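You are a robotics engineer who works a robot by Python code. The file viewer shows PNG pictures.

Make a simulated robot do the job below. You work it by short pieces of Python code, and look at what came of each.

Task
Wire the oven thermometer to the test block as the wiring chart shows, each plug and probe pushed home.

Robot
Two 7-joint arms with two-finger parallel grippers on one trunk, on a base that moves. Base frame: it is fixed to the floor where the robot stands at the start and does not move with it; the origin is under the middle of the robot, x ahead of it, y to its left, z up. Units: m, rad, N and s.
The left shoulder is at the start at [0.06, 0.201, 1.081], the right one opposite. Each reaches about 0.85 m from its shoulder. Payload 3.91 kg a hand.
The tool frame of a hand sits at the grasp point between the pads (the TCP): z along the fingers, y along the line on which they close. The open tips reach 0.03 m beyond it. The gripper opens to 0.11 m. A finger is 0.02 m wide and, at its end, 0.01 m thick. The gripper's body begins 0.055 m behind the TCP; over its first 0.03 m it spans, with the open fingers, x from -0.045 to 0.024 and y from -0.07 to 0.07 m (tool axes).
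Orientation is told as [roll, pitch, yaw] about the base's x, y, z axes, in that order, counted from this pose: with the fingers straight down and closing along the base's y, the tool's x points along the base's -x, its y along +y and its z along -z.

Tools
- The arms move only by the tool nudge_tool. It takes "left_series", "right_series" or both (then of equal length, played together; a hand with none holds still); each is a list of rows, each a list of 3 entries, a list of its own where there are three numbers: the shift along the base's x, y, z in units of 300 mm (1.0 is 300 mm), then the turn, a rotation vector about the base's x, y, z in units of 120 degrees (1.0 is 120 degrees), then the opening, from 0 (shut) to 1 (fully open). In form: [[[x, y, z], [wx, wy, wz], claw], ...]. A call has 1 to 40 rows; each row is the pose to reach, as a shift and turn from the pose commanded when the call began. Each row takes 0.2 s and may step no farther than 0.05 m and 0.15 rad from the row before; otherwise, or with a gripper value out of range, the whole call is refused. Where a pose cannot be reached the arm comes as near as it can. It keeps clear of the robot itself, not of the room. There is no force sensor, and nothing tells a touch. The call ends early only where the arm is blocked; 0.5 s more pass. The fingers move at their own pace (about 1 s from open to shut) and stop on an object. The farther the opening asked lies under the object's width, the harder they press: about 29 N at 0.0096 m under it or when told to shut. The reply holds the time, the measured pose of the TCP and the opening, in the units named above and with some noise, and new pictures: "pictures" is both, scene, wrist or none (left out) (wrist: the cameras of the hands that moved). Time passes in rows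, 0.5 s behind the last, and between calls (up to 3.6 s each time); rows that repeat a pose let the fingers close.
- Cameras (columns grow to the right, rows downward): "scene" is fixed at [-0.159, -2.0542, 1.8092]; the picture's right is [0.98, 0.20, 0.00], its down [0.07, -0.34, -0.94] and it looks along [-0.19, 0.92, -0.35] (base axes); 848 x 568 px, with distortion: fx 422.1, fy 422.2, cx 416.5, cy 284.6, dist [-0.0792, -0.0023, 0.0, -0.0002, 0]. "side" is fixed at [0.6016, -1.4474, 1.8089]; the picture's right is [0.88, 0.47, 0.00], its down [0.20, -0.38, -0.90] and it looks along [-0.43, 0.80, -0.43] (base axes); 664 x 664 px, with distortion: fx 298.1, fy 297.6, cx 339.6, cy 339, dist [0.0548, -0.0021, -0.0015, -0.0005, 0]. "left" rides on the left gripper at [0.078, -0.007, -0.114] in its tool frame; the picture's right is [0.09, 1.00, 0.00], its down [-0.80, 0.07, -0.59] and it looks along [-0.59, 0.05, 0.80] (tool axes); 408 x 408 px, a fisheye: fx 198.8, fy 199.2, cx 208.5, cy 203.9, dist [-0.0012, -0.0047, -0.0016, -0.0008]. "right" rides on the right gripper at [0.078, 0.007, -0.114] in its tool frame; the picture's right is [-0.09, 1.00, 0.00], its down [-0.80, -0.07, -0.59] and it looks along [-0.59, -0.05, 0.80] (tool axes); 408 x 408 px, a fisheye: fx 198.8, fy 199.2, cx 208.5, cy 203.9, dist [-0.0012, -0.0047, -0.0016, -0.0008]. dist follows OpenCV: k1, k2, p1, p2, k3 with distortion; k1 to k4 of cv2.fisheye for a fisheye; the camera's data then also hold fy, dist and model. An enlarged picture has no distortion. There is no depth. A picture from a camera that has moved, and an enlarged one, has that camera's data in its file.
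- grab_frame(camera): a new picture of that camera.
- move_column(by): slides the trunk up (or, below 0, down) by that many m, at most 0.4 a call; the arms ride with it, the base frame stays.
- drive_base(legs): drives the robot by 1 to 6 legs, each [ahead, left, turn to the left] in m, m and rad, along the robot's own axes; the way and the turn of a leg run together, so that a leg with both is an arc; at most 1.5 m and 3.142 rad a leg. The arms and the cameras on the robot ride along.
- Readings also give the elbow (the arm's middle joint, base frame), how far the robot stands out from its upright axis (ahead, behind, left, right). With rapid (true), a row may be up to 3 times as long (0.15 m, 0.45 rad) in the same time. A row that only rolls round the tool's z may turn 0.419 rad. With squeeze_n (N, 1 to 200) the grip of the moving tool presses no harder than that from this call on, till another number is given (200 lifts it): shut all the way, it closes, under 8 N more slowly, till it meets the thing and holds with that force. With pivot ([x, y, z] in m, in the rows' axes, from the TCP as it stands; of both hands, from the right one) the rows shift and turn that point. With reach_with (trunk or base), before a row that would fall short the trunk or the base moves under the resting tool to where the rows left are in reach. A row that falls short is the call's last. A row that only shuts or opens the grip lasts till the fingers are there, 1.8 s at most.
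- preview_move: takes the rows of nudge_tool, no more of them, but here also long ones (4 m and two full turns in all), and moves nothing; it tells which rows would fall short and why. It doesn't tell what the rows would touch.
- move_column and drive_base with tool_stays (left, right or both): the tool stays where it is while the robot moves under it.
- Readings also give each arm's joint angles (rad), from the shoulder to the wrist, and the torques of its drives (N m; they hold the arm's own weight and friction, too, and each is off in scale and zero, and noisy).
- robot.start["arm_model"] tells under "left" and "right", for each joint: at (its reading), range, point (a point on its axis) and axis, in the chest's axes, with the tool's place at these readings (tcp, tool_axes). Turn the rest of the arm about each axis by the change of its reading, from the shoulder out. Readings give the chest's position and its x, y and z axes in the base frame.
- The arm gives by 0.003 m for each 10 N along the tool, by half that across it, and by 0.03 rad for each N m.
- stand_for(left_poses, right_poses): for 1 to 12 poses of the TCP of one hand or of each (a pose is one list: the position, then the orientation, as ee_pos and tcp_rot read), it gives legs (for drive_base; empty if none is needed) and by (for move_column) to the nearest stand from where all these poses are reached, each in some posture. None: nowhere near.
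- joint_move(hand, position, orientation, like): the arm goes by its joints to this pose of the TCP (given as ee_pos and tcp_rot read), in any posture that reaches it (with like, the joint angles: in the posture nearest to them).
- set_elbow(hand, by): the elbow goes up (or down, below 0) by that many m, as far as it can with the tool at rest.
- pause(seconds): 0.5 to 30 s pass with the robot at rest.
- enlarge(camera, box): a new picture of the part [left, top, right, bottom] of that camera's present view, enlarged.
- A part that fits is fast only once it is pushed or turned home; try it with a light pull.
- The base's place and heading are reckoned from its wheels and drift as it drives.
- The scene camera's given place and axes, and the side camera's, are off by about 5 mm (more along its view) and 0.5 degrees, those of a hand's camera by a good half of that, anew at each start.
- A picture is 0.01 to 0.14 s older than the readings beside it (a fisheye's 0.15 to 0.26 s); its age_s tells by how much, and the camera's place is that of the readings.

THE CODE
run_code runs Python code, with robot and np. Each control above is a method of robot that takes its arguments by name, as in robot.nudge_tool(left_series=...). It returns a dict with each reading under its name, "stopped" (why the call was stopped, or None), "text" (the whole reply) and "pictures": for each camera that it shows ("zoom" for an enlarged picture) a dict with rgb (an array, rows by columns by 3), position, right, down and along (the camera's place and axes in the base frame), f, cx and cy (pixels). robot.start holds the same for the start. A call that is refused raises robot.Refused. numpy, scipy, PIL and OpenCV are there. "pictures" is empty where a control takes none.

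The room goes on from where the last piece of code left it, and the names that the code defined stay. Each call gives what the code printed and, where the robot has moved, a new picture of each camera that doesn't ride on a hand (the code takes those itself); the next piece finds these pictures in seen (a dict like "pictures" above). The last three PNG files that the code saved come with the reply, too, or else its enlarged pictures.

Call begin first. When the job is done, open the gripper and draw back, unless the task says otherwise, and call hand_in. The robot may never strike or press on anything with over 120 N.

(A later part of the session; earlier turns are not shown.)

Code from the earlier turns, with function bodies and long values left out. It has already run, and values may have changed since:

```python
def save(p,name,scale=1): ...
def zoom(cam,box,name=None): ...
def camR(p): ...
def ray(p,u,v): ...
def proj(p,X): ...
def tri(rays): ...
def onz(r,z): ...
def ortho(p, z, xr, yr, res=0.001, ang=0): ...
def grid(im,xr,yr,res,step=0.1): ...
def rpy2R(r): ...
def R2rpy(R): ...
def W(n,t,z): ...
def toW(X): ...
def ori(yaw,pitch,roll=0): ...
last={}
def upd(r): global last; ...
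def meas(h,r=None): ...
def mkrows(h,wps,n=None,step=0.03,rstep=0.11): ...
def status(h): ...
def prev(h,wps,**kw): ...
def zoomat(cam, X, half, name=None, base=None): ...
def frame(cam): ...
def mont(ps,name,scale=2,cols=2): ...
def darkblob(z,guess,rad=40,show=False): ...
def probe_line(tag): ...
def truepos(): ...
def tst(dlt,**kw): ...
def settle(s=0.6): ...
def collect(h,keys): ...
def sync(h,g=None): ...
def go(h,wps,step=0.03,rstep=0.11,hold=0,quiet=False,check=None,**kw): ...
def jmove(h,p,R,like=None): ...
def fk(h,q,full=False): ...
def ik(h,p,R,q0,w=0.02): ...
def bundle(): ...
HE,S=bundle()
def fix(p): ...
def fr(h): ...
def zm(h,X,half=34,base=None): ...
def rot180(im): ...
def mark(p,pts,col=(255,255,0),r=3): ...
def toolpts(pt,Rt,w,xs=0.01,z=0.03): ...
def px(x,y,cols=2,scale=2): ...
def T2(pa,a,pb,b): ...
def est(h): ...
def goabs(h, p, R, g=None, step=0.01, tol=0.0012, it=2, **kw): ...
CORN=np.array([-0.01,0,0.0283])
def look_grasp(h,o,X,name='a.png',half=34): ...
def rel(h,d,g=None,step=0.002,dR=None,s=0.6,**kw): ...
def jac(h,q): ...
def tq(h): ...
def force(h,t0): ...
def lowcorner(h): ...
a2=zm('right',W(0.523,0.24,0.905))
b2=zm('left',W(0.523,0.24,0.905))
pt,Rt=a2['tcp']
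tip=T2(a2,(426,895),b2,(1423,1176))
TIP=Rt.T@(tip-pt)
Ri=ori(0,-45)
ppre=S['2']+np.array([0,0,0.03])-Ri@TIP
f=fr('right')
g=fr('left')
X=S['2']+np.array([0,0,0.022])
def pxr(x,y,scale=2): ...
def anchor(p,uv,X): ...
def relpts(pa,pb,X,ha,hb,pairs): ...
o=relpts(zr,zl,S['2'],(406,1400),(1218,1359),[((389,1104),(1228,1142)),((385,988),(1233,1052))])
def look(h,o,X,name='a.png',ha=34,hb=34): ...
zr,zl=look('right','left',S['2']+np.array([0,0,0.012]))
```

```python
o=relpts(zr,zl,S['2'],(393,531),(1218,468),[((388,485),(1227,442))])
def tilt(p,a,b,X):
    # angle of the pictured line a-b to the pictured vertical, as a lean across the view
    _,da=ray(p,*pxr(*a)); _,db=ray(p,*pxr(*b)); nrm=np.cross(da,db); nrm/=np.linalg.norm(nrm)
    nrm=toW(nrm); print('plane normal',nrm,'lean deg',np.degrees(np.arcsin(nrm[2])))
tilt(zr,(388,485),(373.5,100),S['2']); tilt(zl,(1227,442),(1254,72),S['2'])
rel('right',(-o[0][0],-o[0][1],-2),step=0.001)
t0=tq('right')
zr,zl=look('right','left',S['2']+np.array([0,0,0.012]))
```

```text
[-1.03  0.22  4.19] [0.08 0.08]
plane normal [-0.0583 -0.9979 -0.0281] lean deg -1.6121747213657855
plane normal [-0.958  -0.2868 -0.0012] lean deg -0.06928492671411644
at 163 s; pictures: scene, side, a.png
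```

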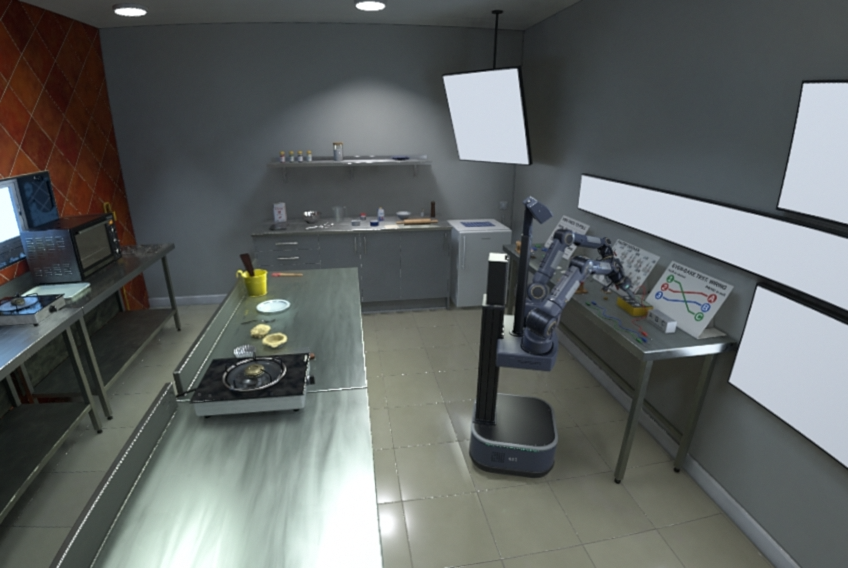

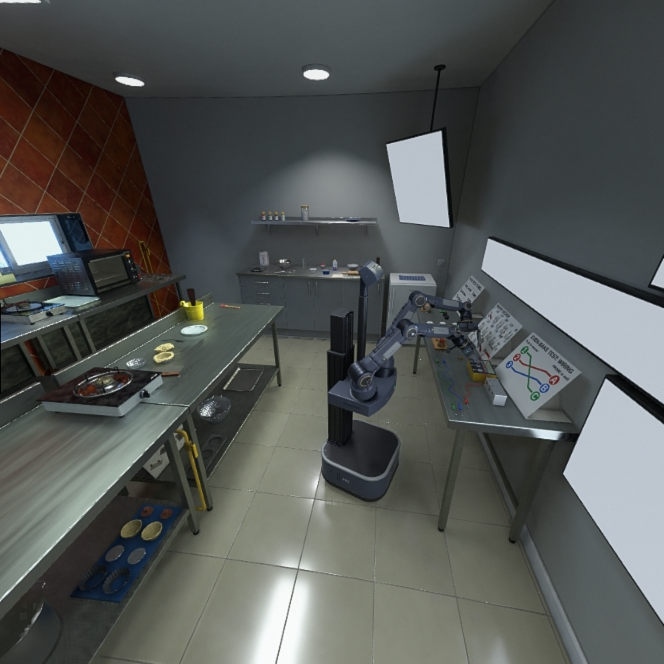

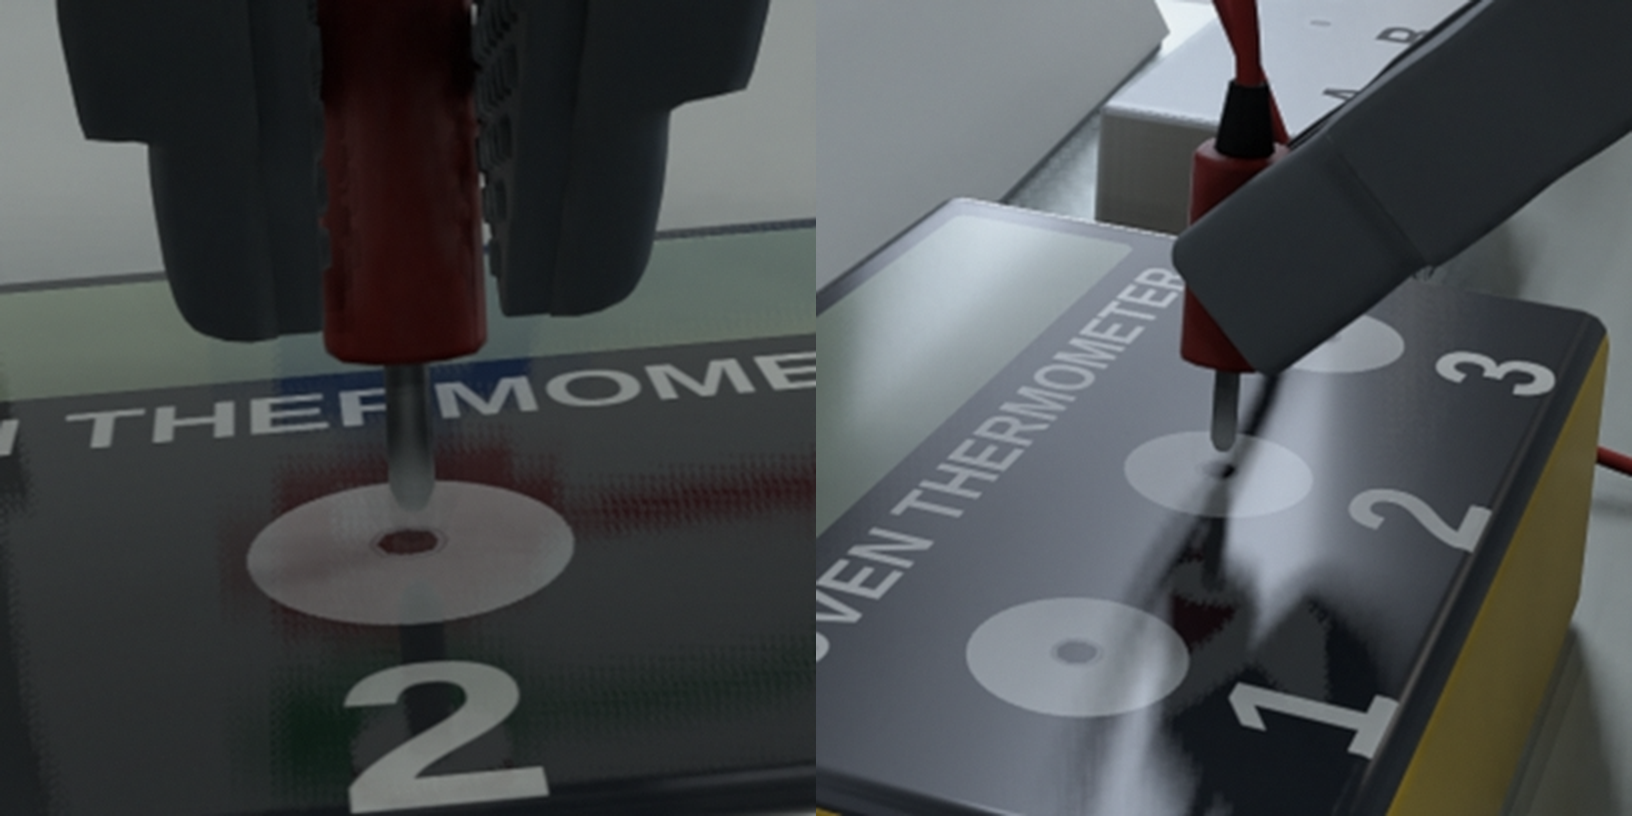

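```python
def tipW(h):
    pe,Re=est(h); return toW(pe+Re@TIP)
def push(h,key,n,dz=2,fmax=8,lat=(0,0)):
    for i in range(n):
        rel(h,(lat[0] if i==0 else 0,lat[1] if i==0 else 0,-dz),step=0.001,s=0.5); F=force(h,t0)
        print(np.round((tipW(h)-toW(S[key]))*1000,1),'F',F,last[h+'_grip_width'])
        if np.linalg.norm(F)>fmax: break
push('right','2',4,lat=(0.3,0.3))
zr,zl=look('right','left',S['2']+np.array([0,0,0.012]))
```

```text
[-1.2  0.6 -1.7] F [-0.2 -0.1  0.2] 0.0115
[-0.4  0.4 -3. ] F [ 0.9 -0.6 -0.6] 0.0115
[-1.2  2.2 -4.4] F [-0.  -0.9 -1.3] 0.0115
[-1.   1.7 -5.6] F [ 2.5 -0.6 -2.5] 0.0115
at 168 s; pictures: scene, side, a.png
```

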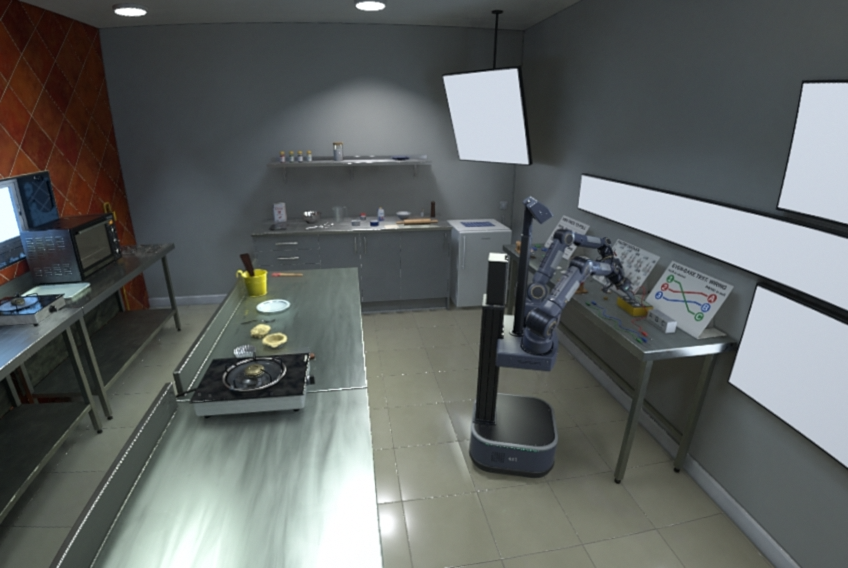

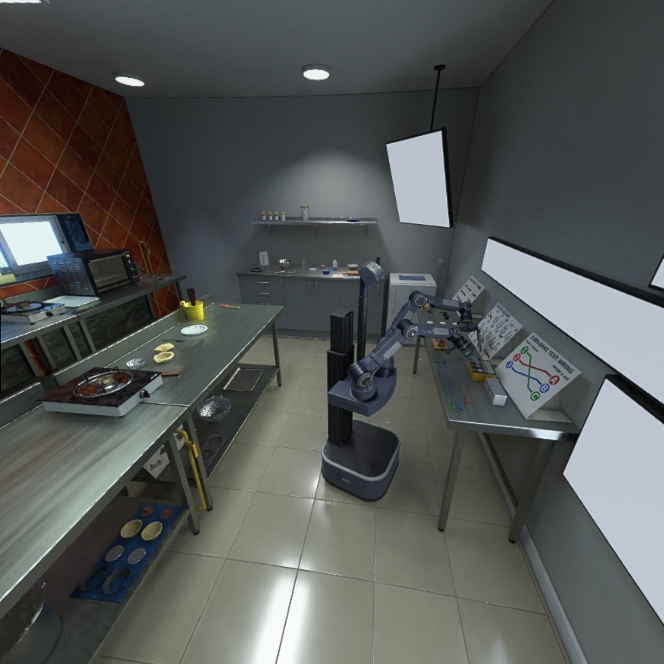

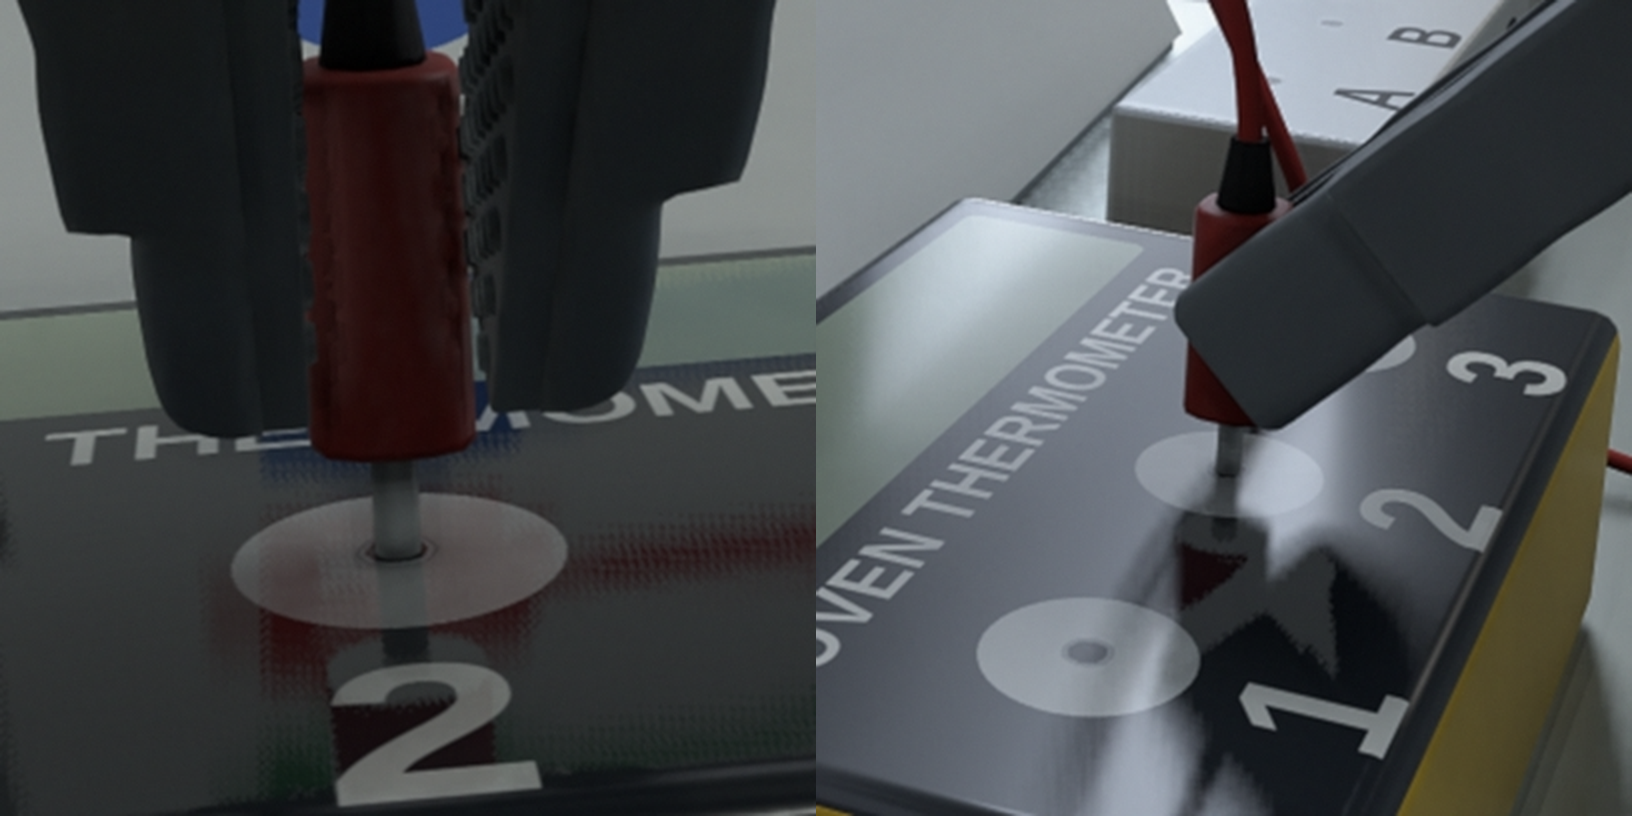

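```python
def push(h,key,n,dz=2,fmax=8,lat=(0,0),k=0.1):
    lat=np.array(lat,float)
    for i in range(n):
        rel(h,(lat[0],lat[1],-dz),step=0.001,s=0.5); F=force(h,t0)
        print(np.round((tipW(h)-toW(S[key]))*1000,1),'F',F,last[h+'_grip_width'])
        lat=np.clip(-k*F[:2],-0.5,0.5)
        if np.linalg.norm(F)>fmax: break
    return F
push('right','2',8,dz=1.5,fmax=12,lat=(-0.3,0))
zr,zl=look('right','left',S['2']+np.array([0,0,0.012]))
```

```text
[-1.2  1.  -7.8] F [ 0.3 -0.4 -2.1] 0.0115
[-0.7  1.3 -8. ] F [-0.2 -0.7 -2.9] 0.0115
[-0.2  0.6 -9.7] F [-0.  -0.7 -4.8] 0.0115
[ -0.8   1.2 -10.5] F [-0.1 -0.7 -6.7] 0.0115
[ -0.8   1.3 -10.6] F [-0.3 -0.7 -7.1] 0.0115
[ -1.2   1.2 -13. ] F [-0.4 -0.9 -5.9] 0.0115
[ -0.9   1.1 -13.7] F [ 0.4  0.5 -5.9] 0.0115
[ -0.9   1.5 -14.6] F [ 0.7  0.9 -7.4] 0.0115
at 177 s; pictures: scene, side, a.png
```

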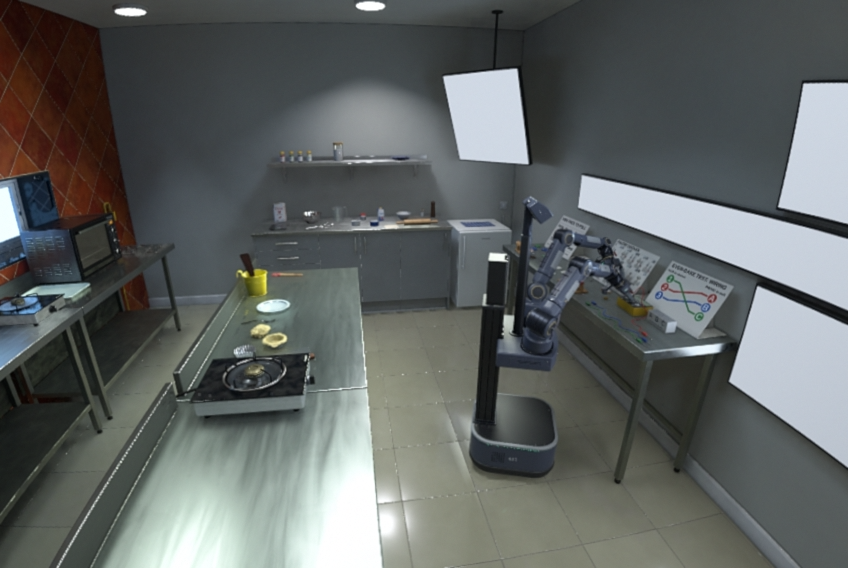

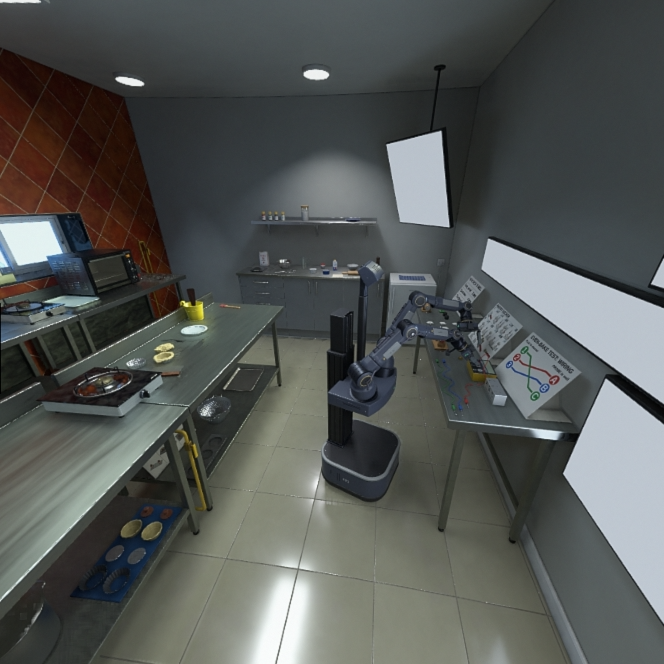

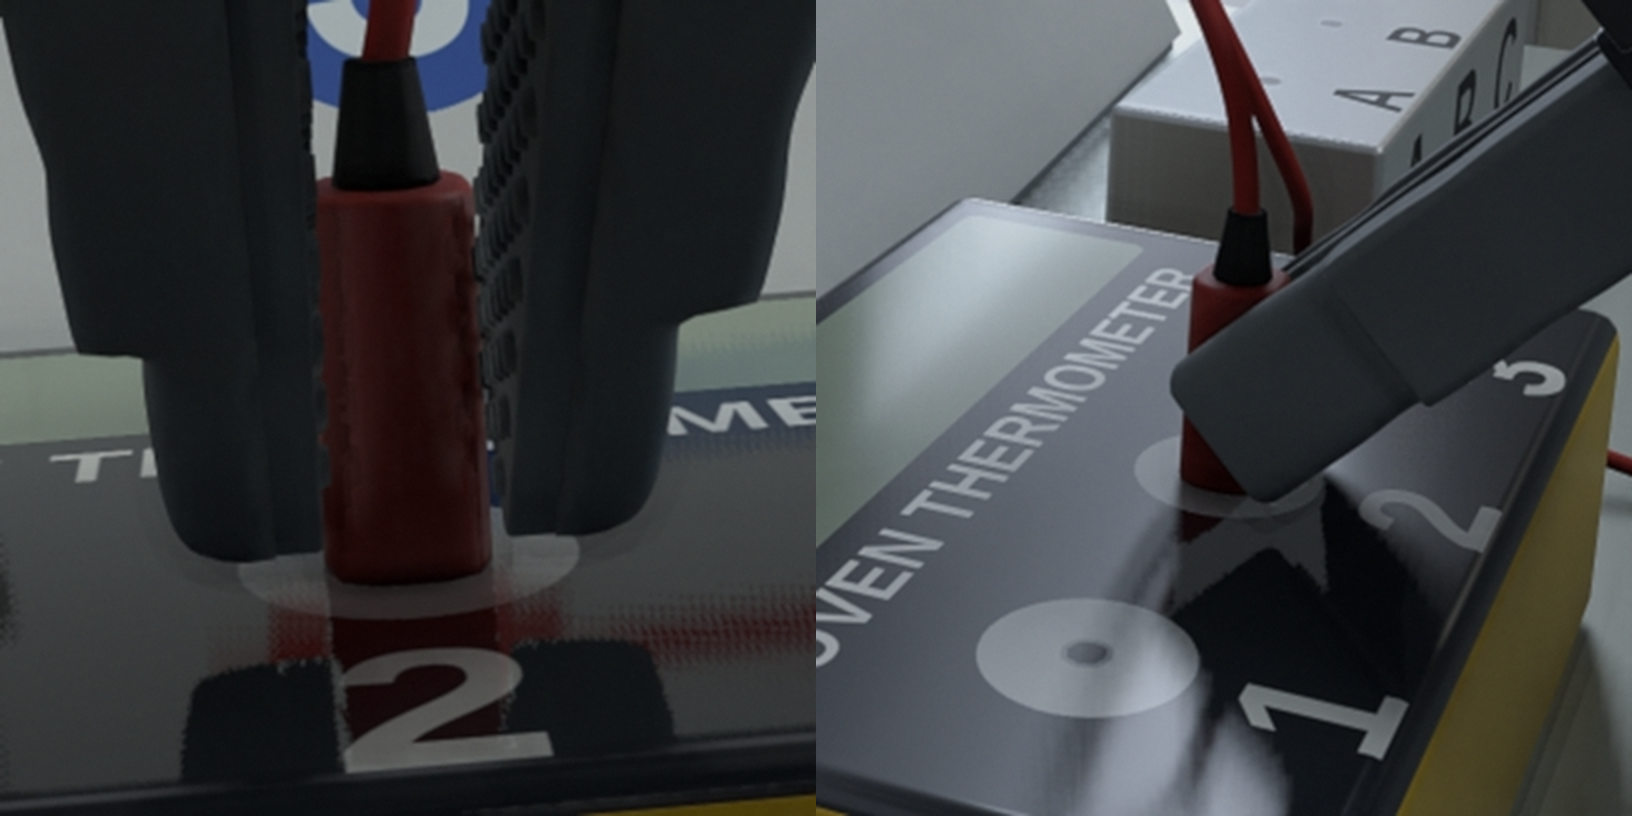

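```python
def lp(o,key): return zoom(o,[int(x) for x in np.r_[LB-34,LB+34]])
LB=np.round(proj(fr('left'),S['2']+np.array([0,0,0.012])))
i0=lp('left','2')
F=push('right','2',5,dz=1.2,fmax=14)
i1=lp('left','2')
for i in range(10):
    rel('right',(0,0,2.0 if F[2]<-6 else 1.0),step=0.001,s=0.5); F=force('right',t0); print('up',np.round((tipW('right')-toW(S['2']))*1000,1),F)
    if F[2]>1.0: break
i2=lp('left','2')
mont([rot180(x['rgb']) for x in (i0,i1,i2)],'a.png',cols=3,scale=1.5)
```

```text
[ -0.8   1.5 -14.6] F [ 3.   1.1 -8.6] 0.0115
[ -1.    1.4 -14.9] F [ -2.1  -0.6 -10.7] 0.0115
[ -0.6   2.  -14.4] F [ -2.6  -0.6 -12.3] 0.0115
[ -1.    1.6 -15.2] F [  1.5   1.8 -14.2] 0.0115
up [ -0.9   1.9 -15.4] [  1.2   1.4 -11.1]
up [ -0.9   1.3 -15.1] [ 2.7  1.  -6.9]
up [ -1.2   1.6 -15.2] [-0.5 -1.1 -5. ]
up [ -0.9   1.7 -15. ] [-0.6 -1.2 -2.6]
up [ -0.7   1.3 -14.9] [ 0.4 -1.  -0.7]
up [ -1.8   1.6 -14.9] [2.3 2.  2.2]
at 187 s; pictures: scene, side, a.png
```

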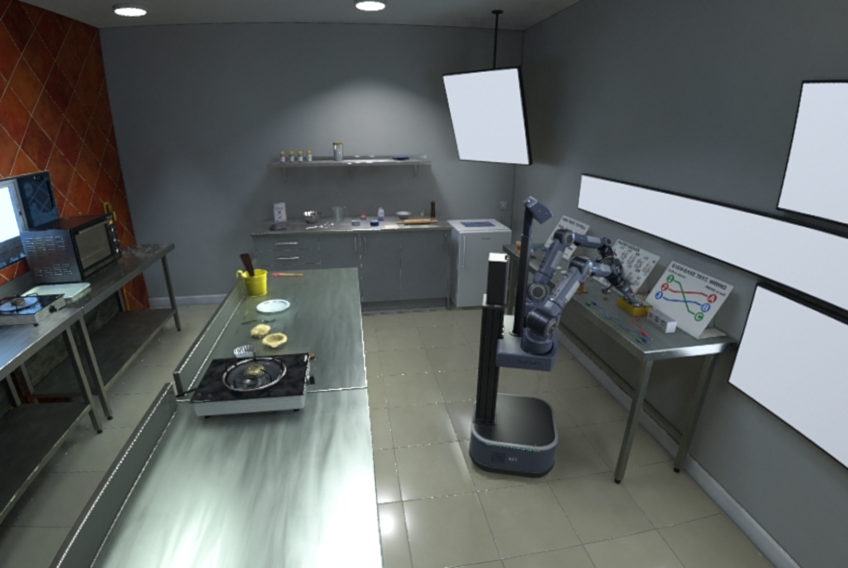

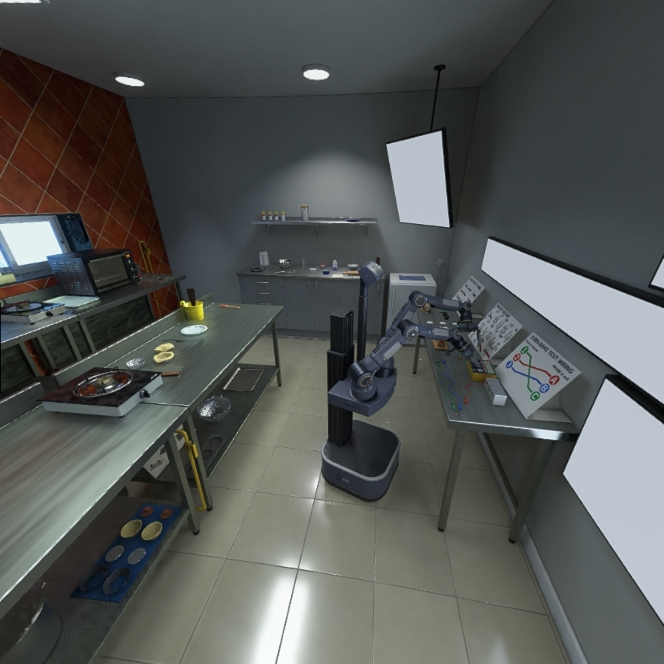

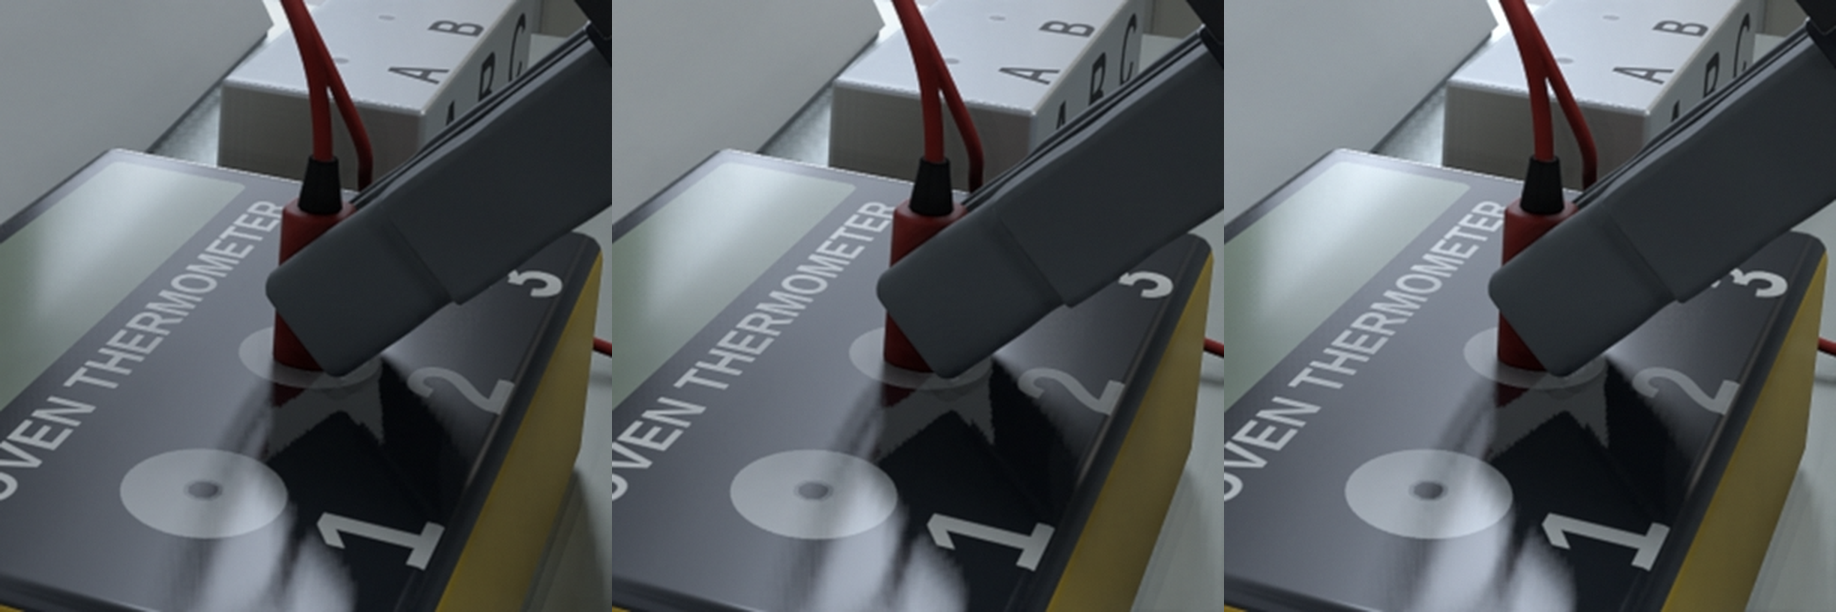

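```python
rel('right',(0,0,-4.5),step=0.001); print(force('right',t0))
rel('right',(0,0,2.5),step=0.001); print(force('right',t0))
rel('right',(0,0,0),g=0.22,hold=2); print(force('right',t0),last['right_grip_width'])
rel('right',(-20,0,20),step=0.005)
zr=zm('right',S['2']+np.array([0,0,0.012])); zl=zm('left',S['2']+np.array([0,0,0.012]))
rel('right',(-50,0,45),step=0.01)
f=fr('right'); g=fr('left')
mont([rot180(p['rgb']) for p in (f,g,zr,zl)],'a.png')
```

```text
[ 1.9  2.1 -5. ]
[ 1.2  1.8 -0.2]
[-0.6 -0.4  0.1] 0.0241
at 197 s; pictures: scene, side, a.png
```

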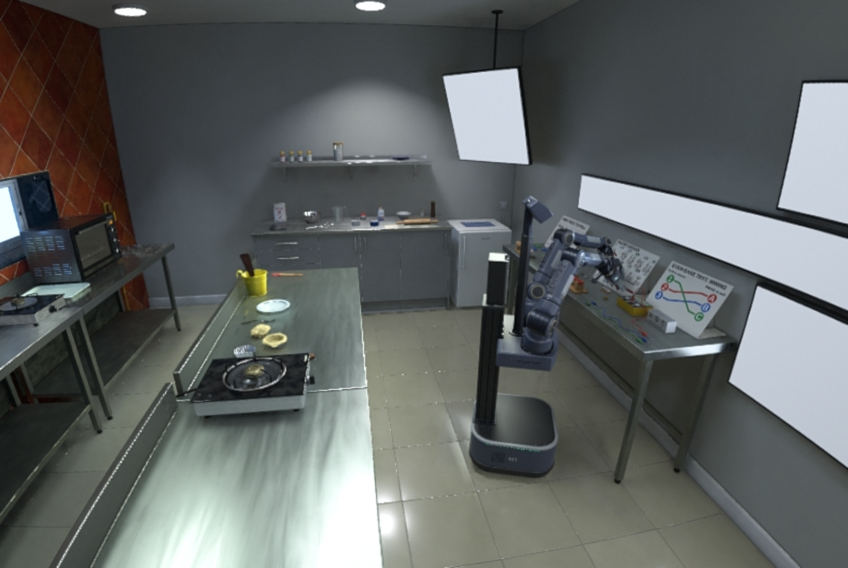

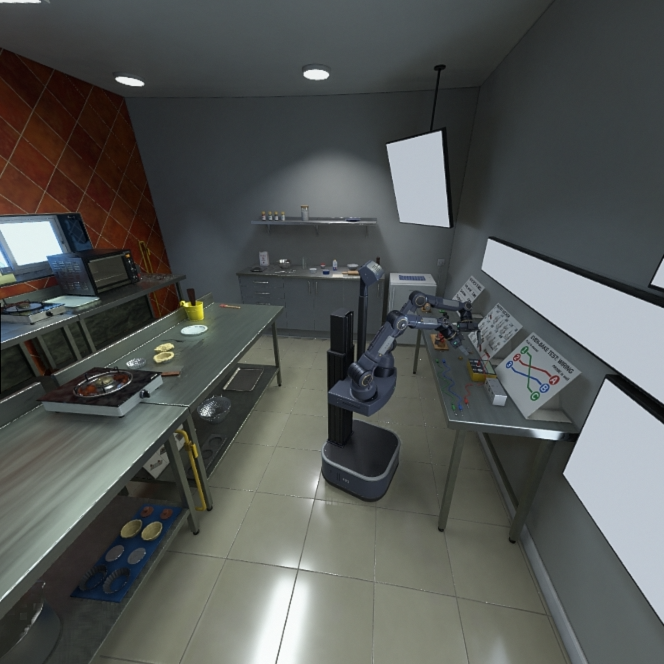

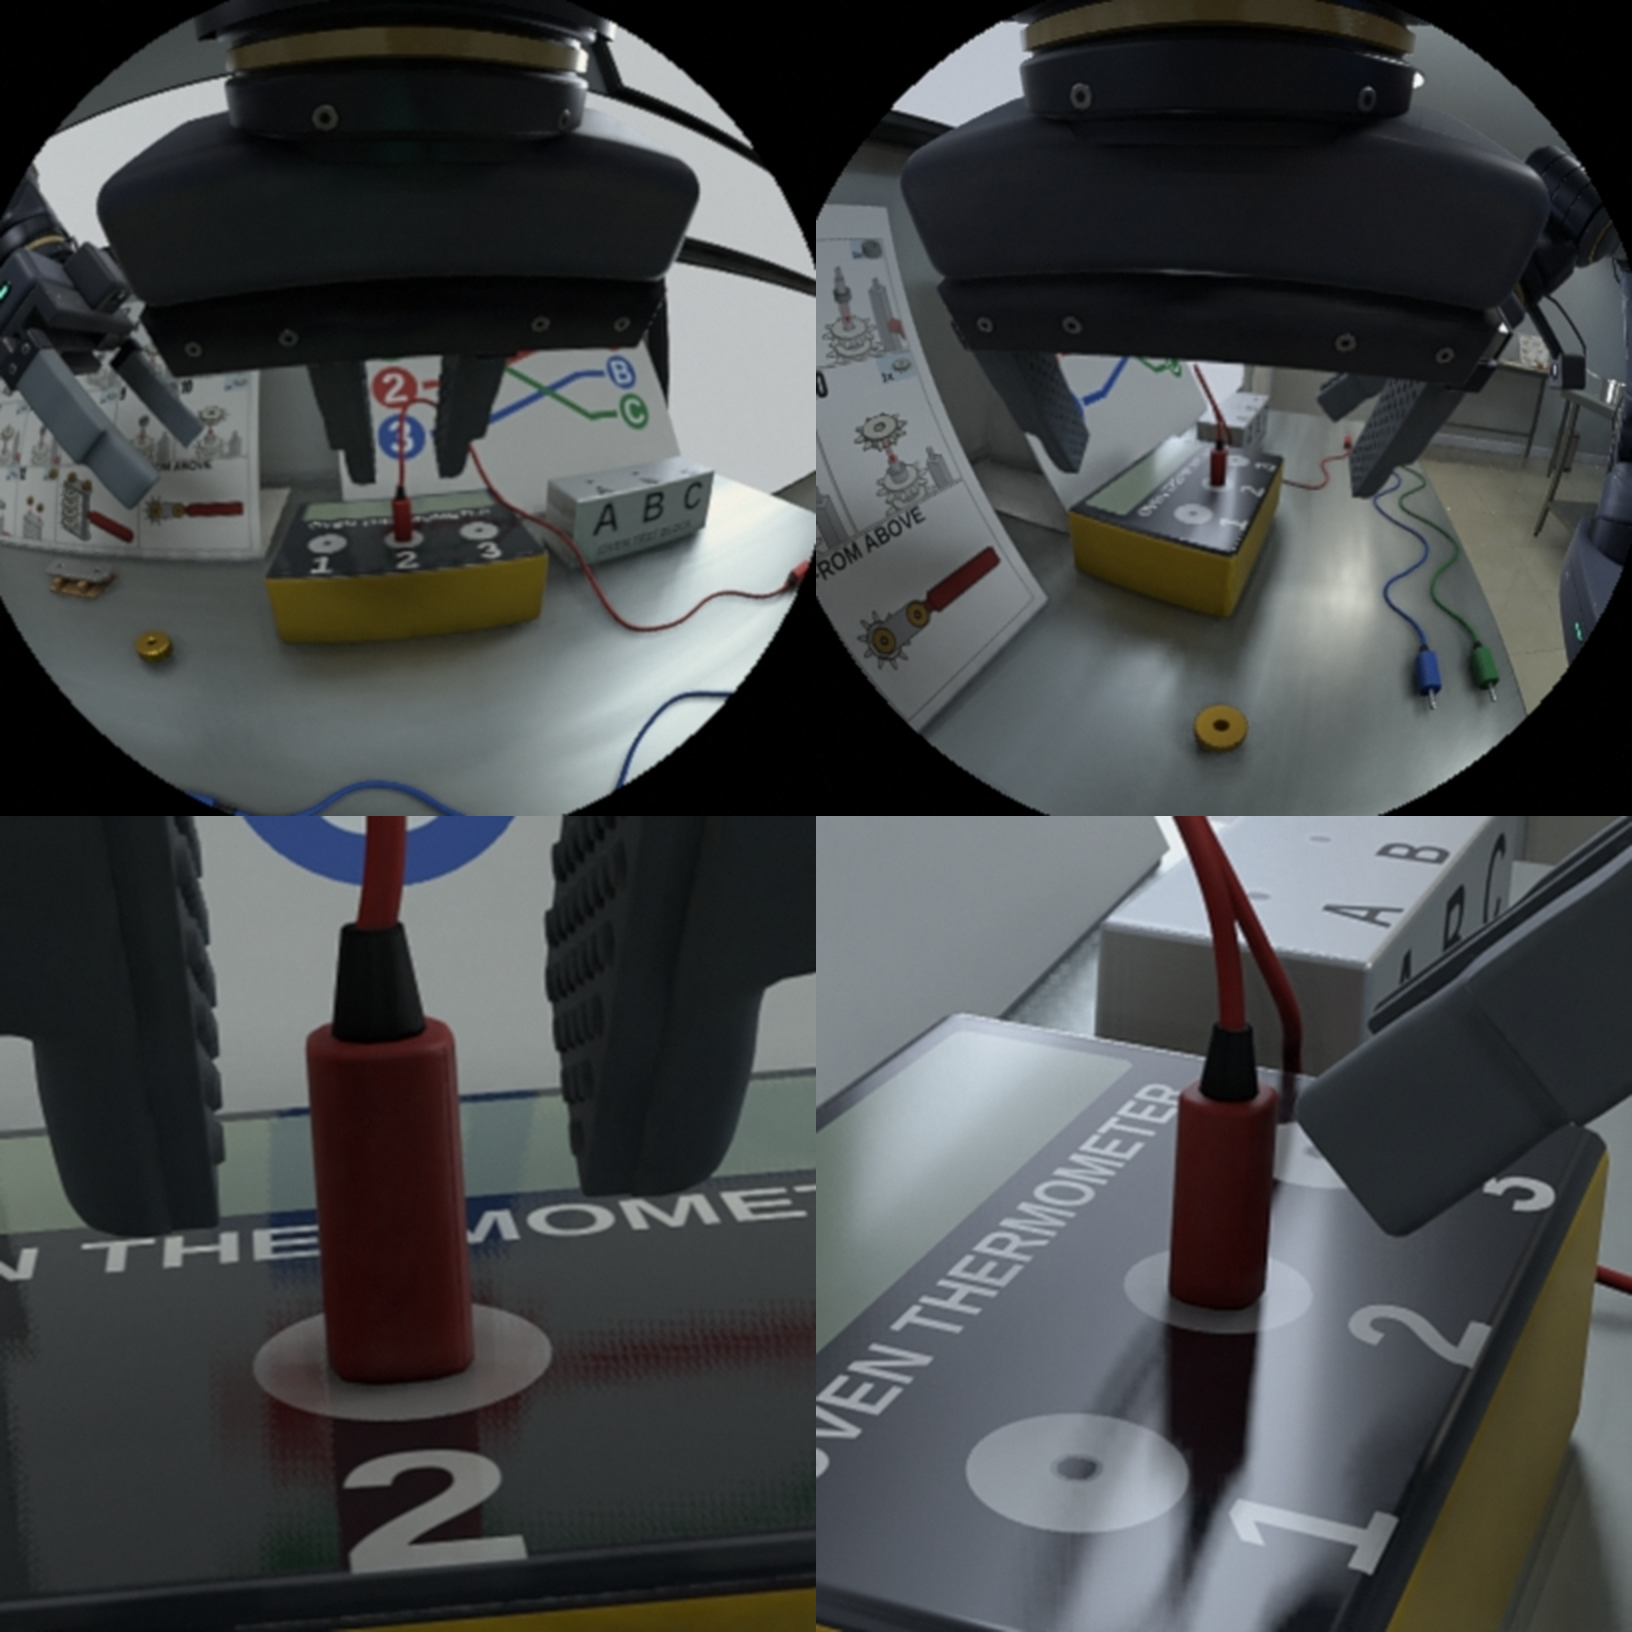

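```python
def pregrasp_plug(n,t):
    go('left',[(W(0.50,0.33,1.08),ori(-60,-35),1.0),(W(n-0.10,0.27,1.0),ori(-42,-30),1.0)])
    go('right',[(W(0.52,0.05,1.03),None,0.3),(W(n+0.01,t-0.05,1.0),ori(-90,45),0.3),(W(n,t-0.045,0.945),ori(-90,45),0.3)],step=0.025,hold=1)
    settle()
    a=zm('right',W(n,t,0.877),36); b=zm('left',W(n,t,0.88),36); mont([a,b],'a.png'); return a,b
zr,zl=pregrasp_plug(0.478,0.183)
```

```text
left W [0.3801 0.2716 1.0005] err mm [2.1002 1.6316 0.5   ] rot err [-0.0035 -0.     -0.0024] grip 0.1099 q [ 0.16 -0.44 -0.38  2.07 -0.    1.02 -1.07]
right W [0.4767 0.1391 0.9444] err mm [-1.2536  1.1259 -0.6   ] rot err [ 0.0016  0.0021 -0.0001] grip 0.0332 q [-0.65  0.98  0.14  1.22  0.43  0.88  1.78]
at 206 s; pictures: scene, side, a.png
```

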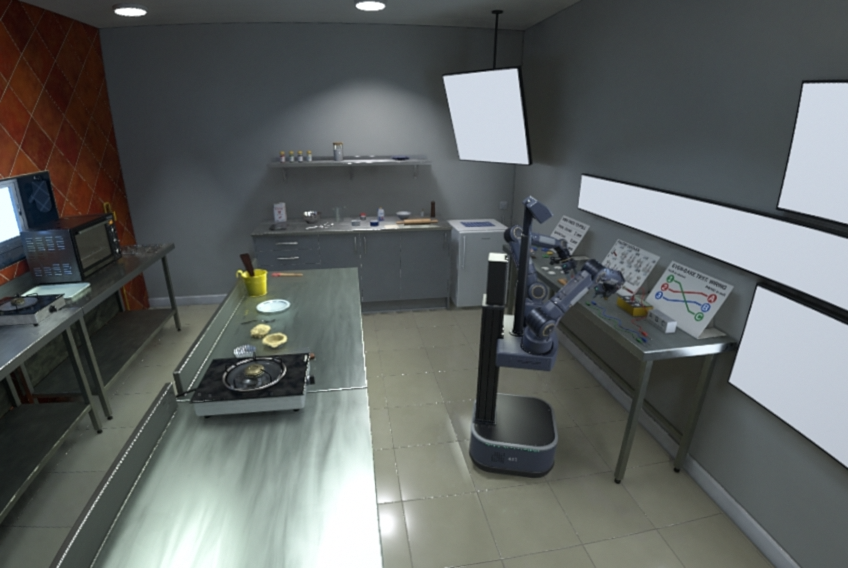

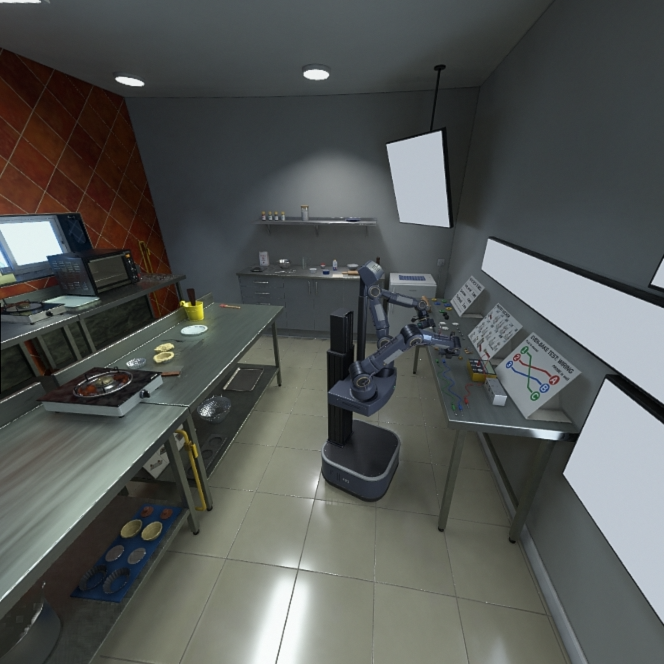

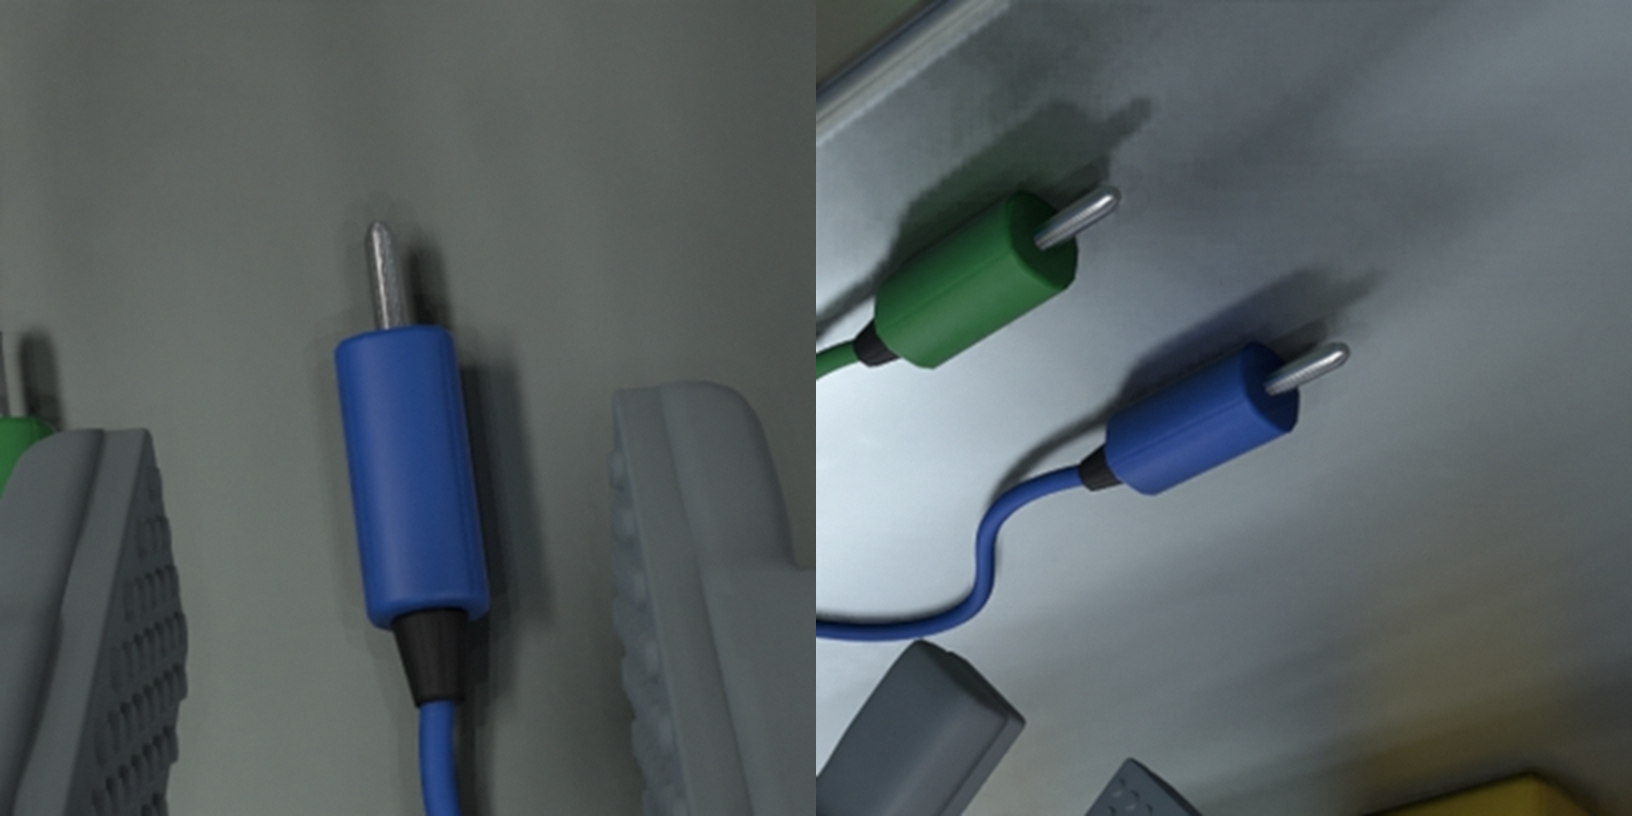

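```python
def approach(h,tip,boot,back,pitch=45,g=0.25,z0=0.8775):
    d=tip-boot; d[2]=0; d/=np.linalg.norm(d); dw=toW(d)
    yaw=np.degrees(np.arctan2(-dw[1],-dw[0])); print('yaw',yaw)
    Rg=ori(yaw,pitch); c=tip-d*back; c[2]=z0
    goabs(h,c-Rg@CORN+[0,0,0.010],Rg,g,it=1)
    goabs(h,c-Rg@CORN,Rg,g,step=0.003)
    return c,d
def touch(h):
    global t0
    t0=tq(h)
    for i in range(8):
        rel(h,(0,0,-2 if i<2 else -1.2),s=0.5); F=force(h,t0); print(lowcorner(h),F)
        if F[2]<-1.2: break
    rel(h,(0,0,0.6+min(1.5,-F[2]*0.3)),s=0.5); print(lowcorner(h),force(h,t0))
tip=T2(zr,(377,221),zl,(1349,348)); boot=T2(zr,(436,703),zl,(1081,476))
tipr=onz(ray(zr,*px(377,221)),0.8767); bootr=onz(ray(zr,*px(436,703)),0.8767); print(toW(tipr),toW(bootr))
c,d=approach('right',tipr,bootr,0.032)
touch('right')
X=c+d*0.008
a0=zm('right',X); b0=zm('left',X)
mont([a0,b0],'a.png')
```

```text
[0.476  0.2057 0.8765] [0.4231 0.4231]
[0.4783 0.1543 0.8772] [0.1513 0.1513]
[0.4757 0.2052 0.8767] [0.4784 0.1545 0.8767]
yaw -86.99345214438374
right at [0.4767 0.1588 0.9146] err mm [-1.3 -1.6 -0. ] rot [-0.003 -0.     0.001] grip 0.0272
right at [0.478  0.1605 0.9051] err mm [-0.   0.1  0.5] rot [-0.002 -0.002  0.   ] grip 0.0272
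[0.4777 0.1746 0.8767] [-0.2 -0.3  0.3]
[0.4784 0.1744 0.8747] [-0.1 -0.2  0.3]
[0.4781 0.1756 0.8721] [-0.5 -0.6  0.6]
[0.4767 0.1744 0.8715] [ 0.2  0.3 -0.1]
[0.4771 0.1737 0.8711] [ 1.5  0.2 -2.9]
[0.4778 0.1742 0.8719] [-0.3 -0.3  0.4]
at 216 s; pictures: scene, side, a.png
```

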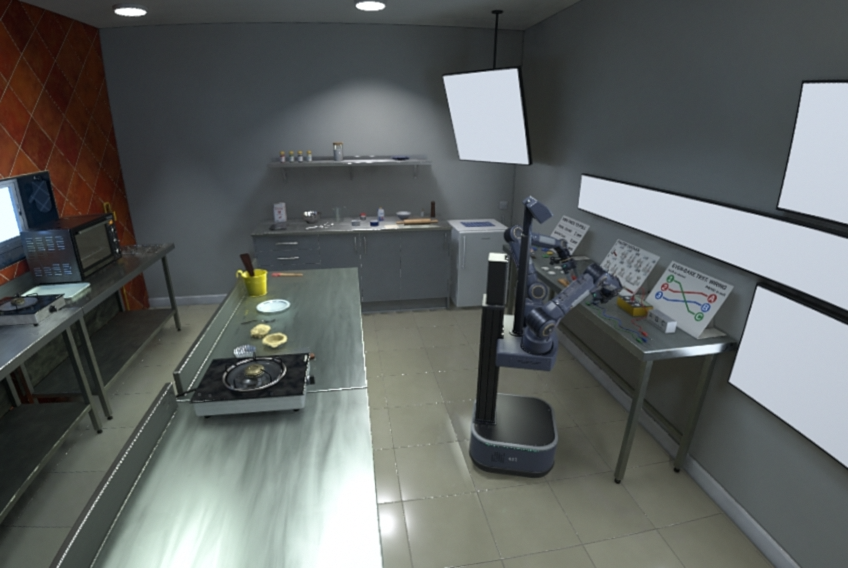

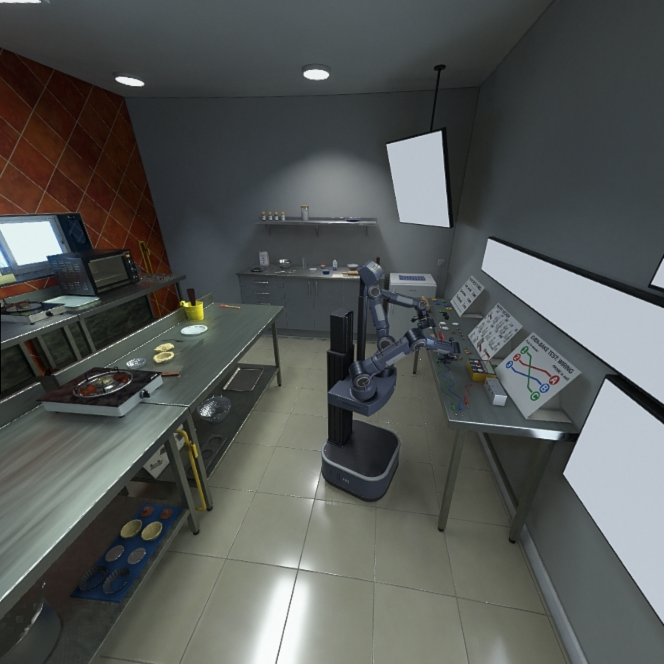

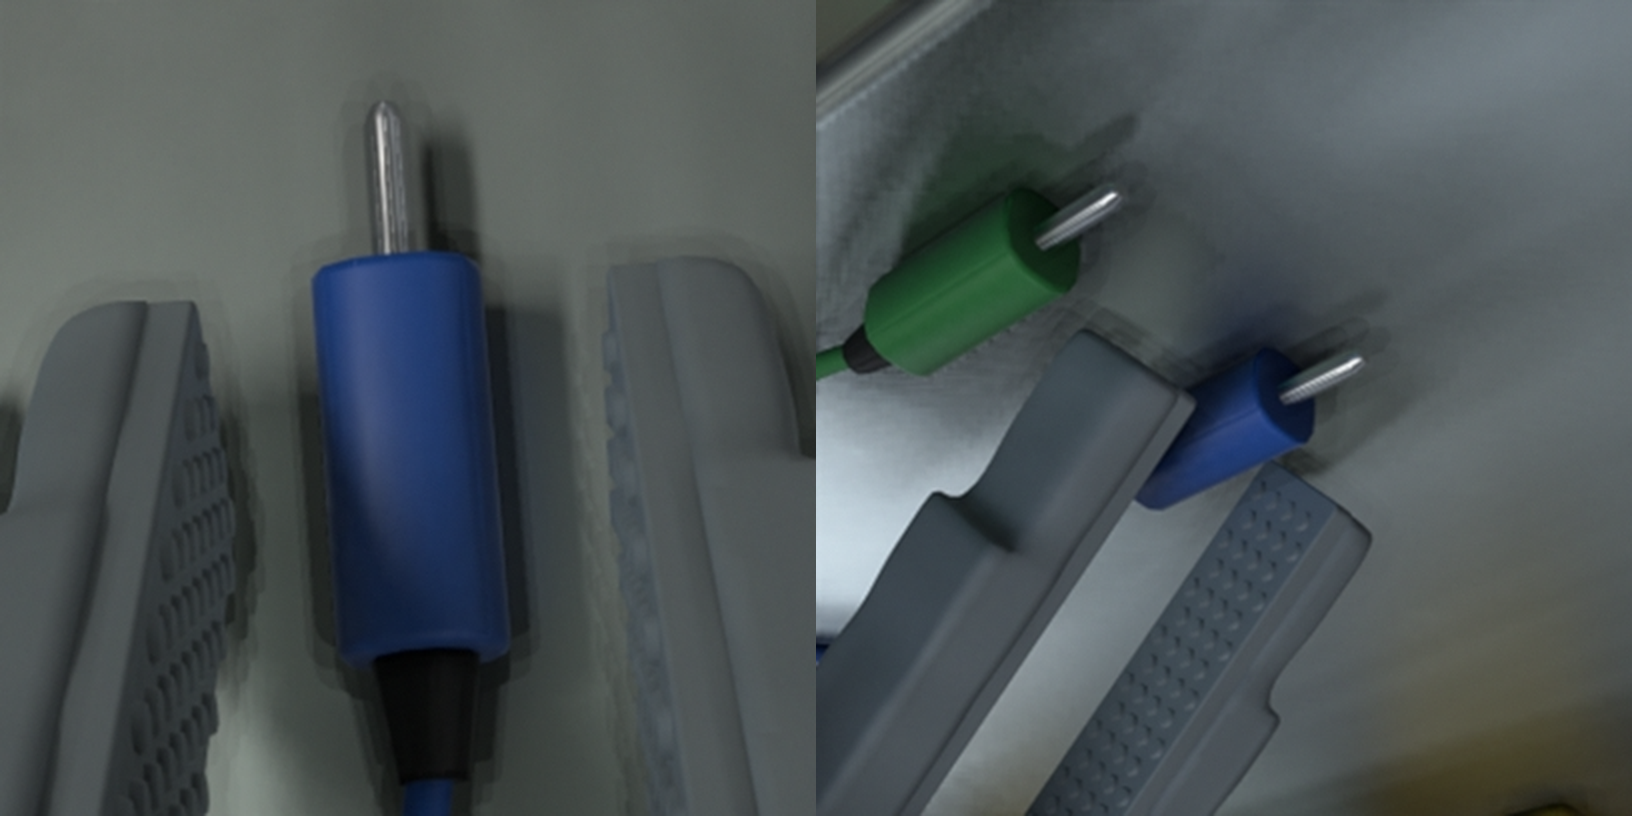

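```python
rel('right',(0,0,0),g=0.0,hold=3); print(last['right_grip_width'],force('right',t0))
rel('right',(0,0,25),step=0.005); print(last['right_grip_width'])
go('left',[(W(0.46,0.34,1.08),ori(-60,-30),1.0)])
ppre=S['3']+np.array([0,0,0.022])-Ri@TIP
go('right',[(W(0.48,0.11,0.98),None,None),(W(0.54,0.02,1.01),Ri,None),(ppre+W(-0.008,0,0.012),Ri,None)],step=0.02,rstep=0.09)
goabs('right',ppre,Ri)
go('left',[(W(0.59,0.195,1.02),ori(-66,-38),1.0)],hold=1); settle()
f=fr('right'); g=fr('left')
X=S['3']+np.array([0,0,0.02])
zr=zm('right',X,38,base=f); zl=zm('left',X,34,base=g)
mont([rot180(p['rgb']) for p in (f,g,zr,zl)],'a.png')
```

```text
0.0113 [-0.1 -0.1  0.1]
0.0113
left W [0.4601 0.3392 1.0817] err mm [ 0.0836 -0.8026  1.7   ] rot err [-0.0025 -0.0005 -0.0003] grip 0.1099 q [ 0.06 -0.06 -0.66  1.44  0.23  1.48 -1.54]
right W [0.6166 0.0227 1.007 ] err mm [ 0.8225 -0.535   0.7077] rot err [-0.0007 -0.0006  0.0003] grip 0.0113 q [-0.89  0.96 -0.17  1.08 -0.67  0.73  0.83]
right at [0.6245 0.0243 0.9945] err mm [0.7 1.1 0.2] rot [-0.  0.  0.] grip 0.0113
left W [0.5906 0.1925 1.0218] err mm [ 0.5908 -2.5101  1.8   ] rot err [-0.0038 -0.0008  0.0013] grip 0.1099 q [ 0.    0.3  -0.52  1.41  0.53  1.22 -1.55]
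at 234 s; pictures: scene, side, a.png
```

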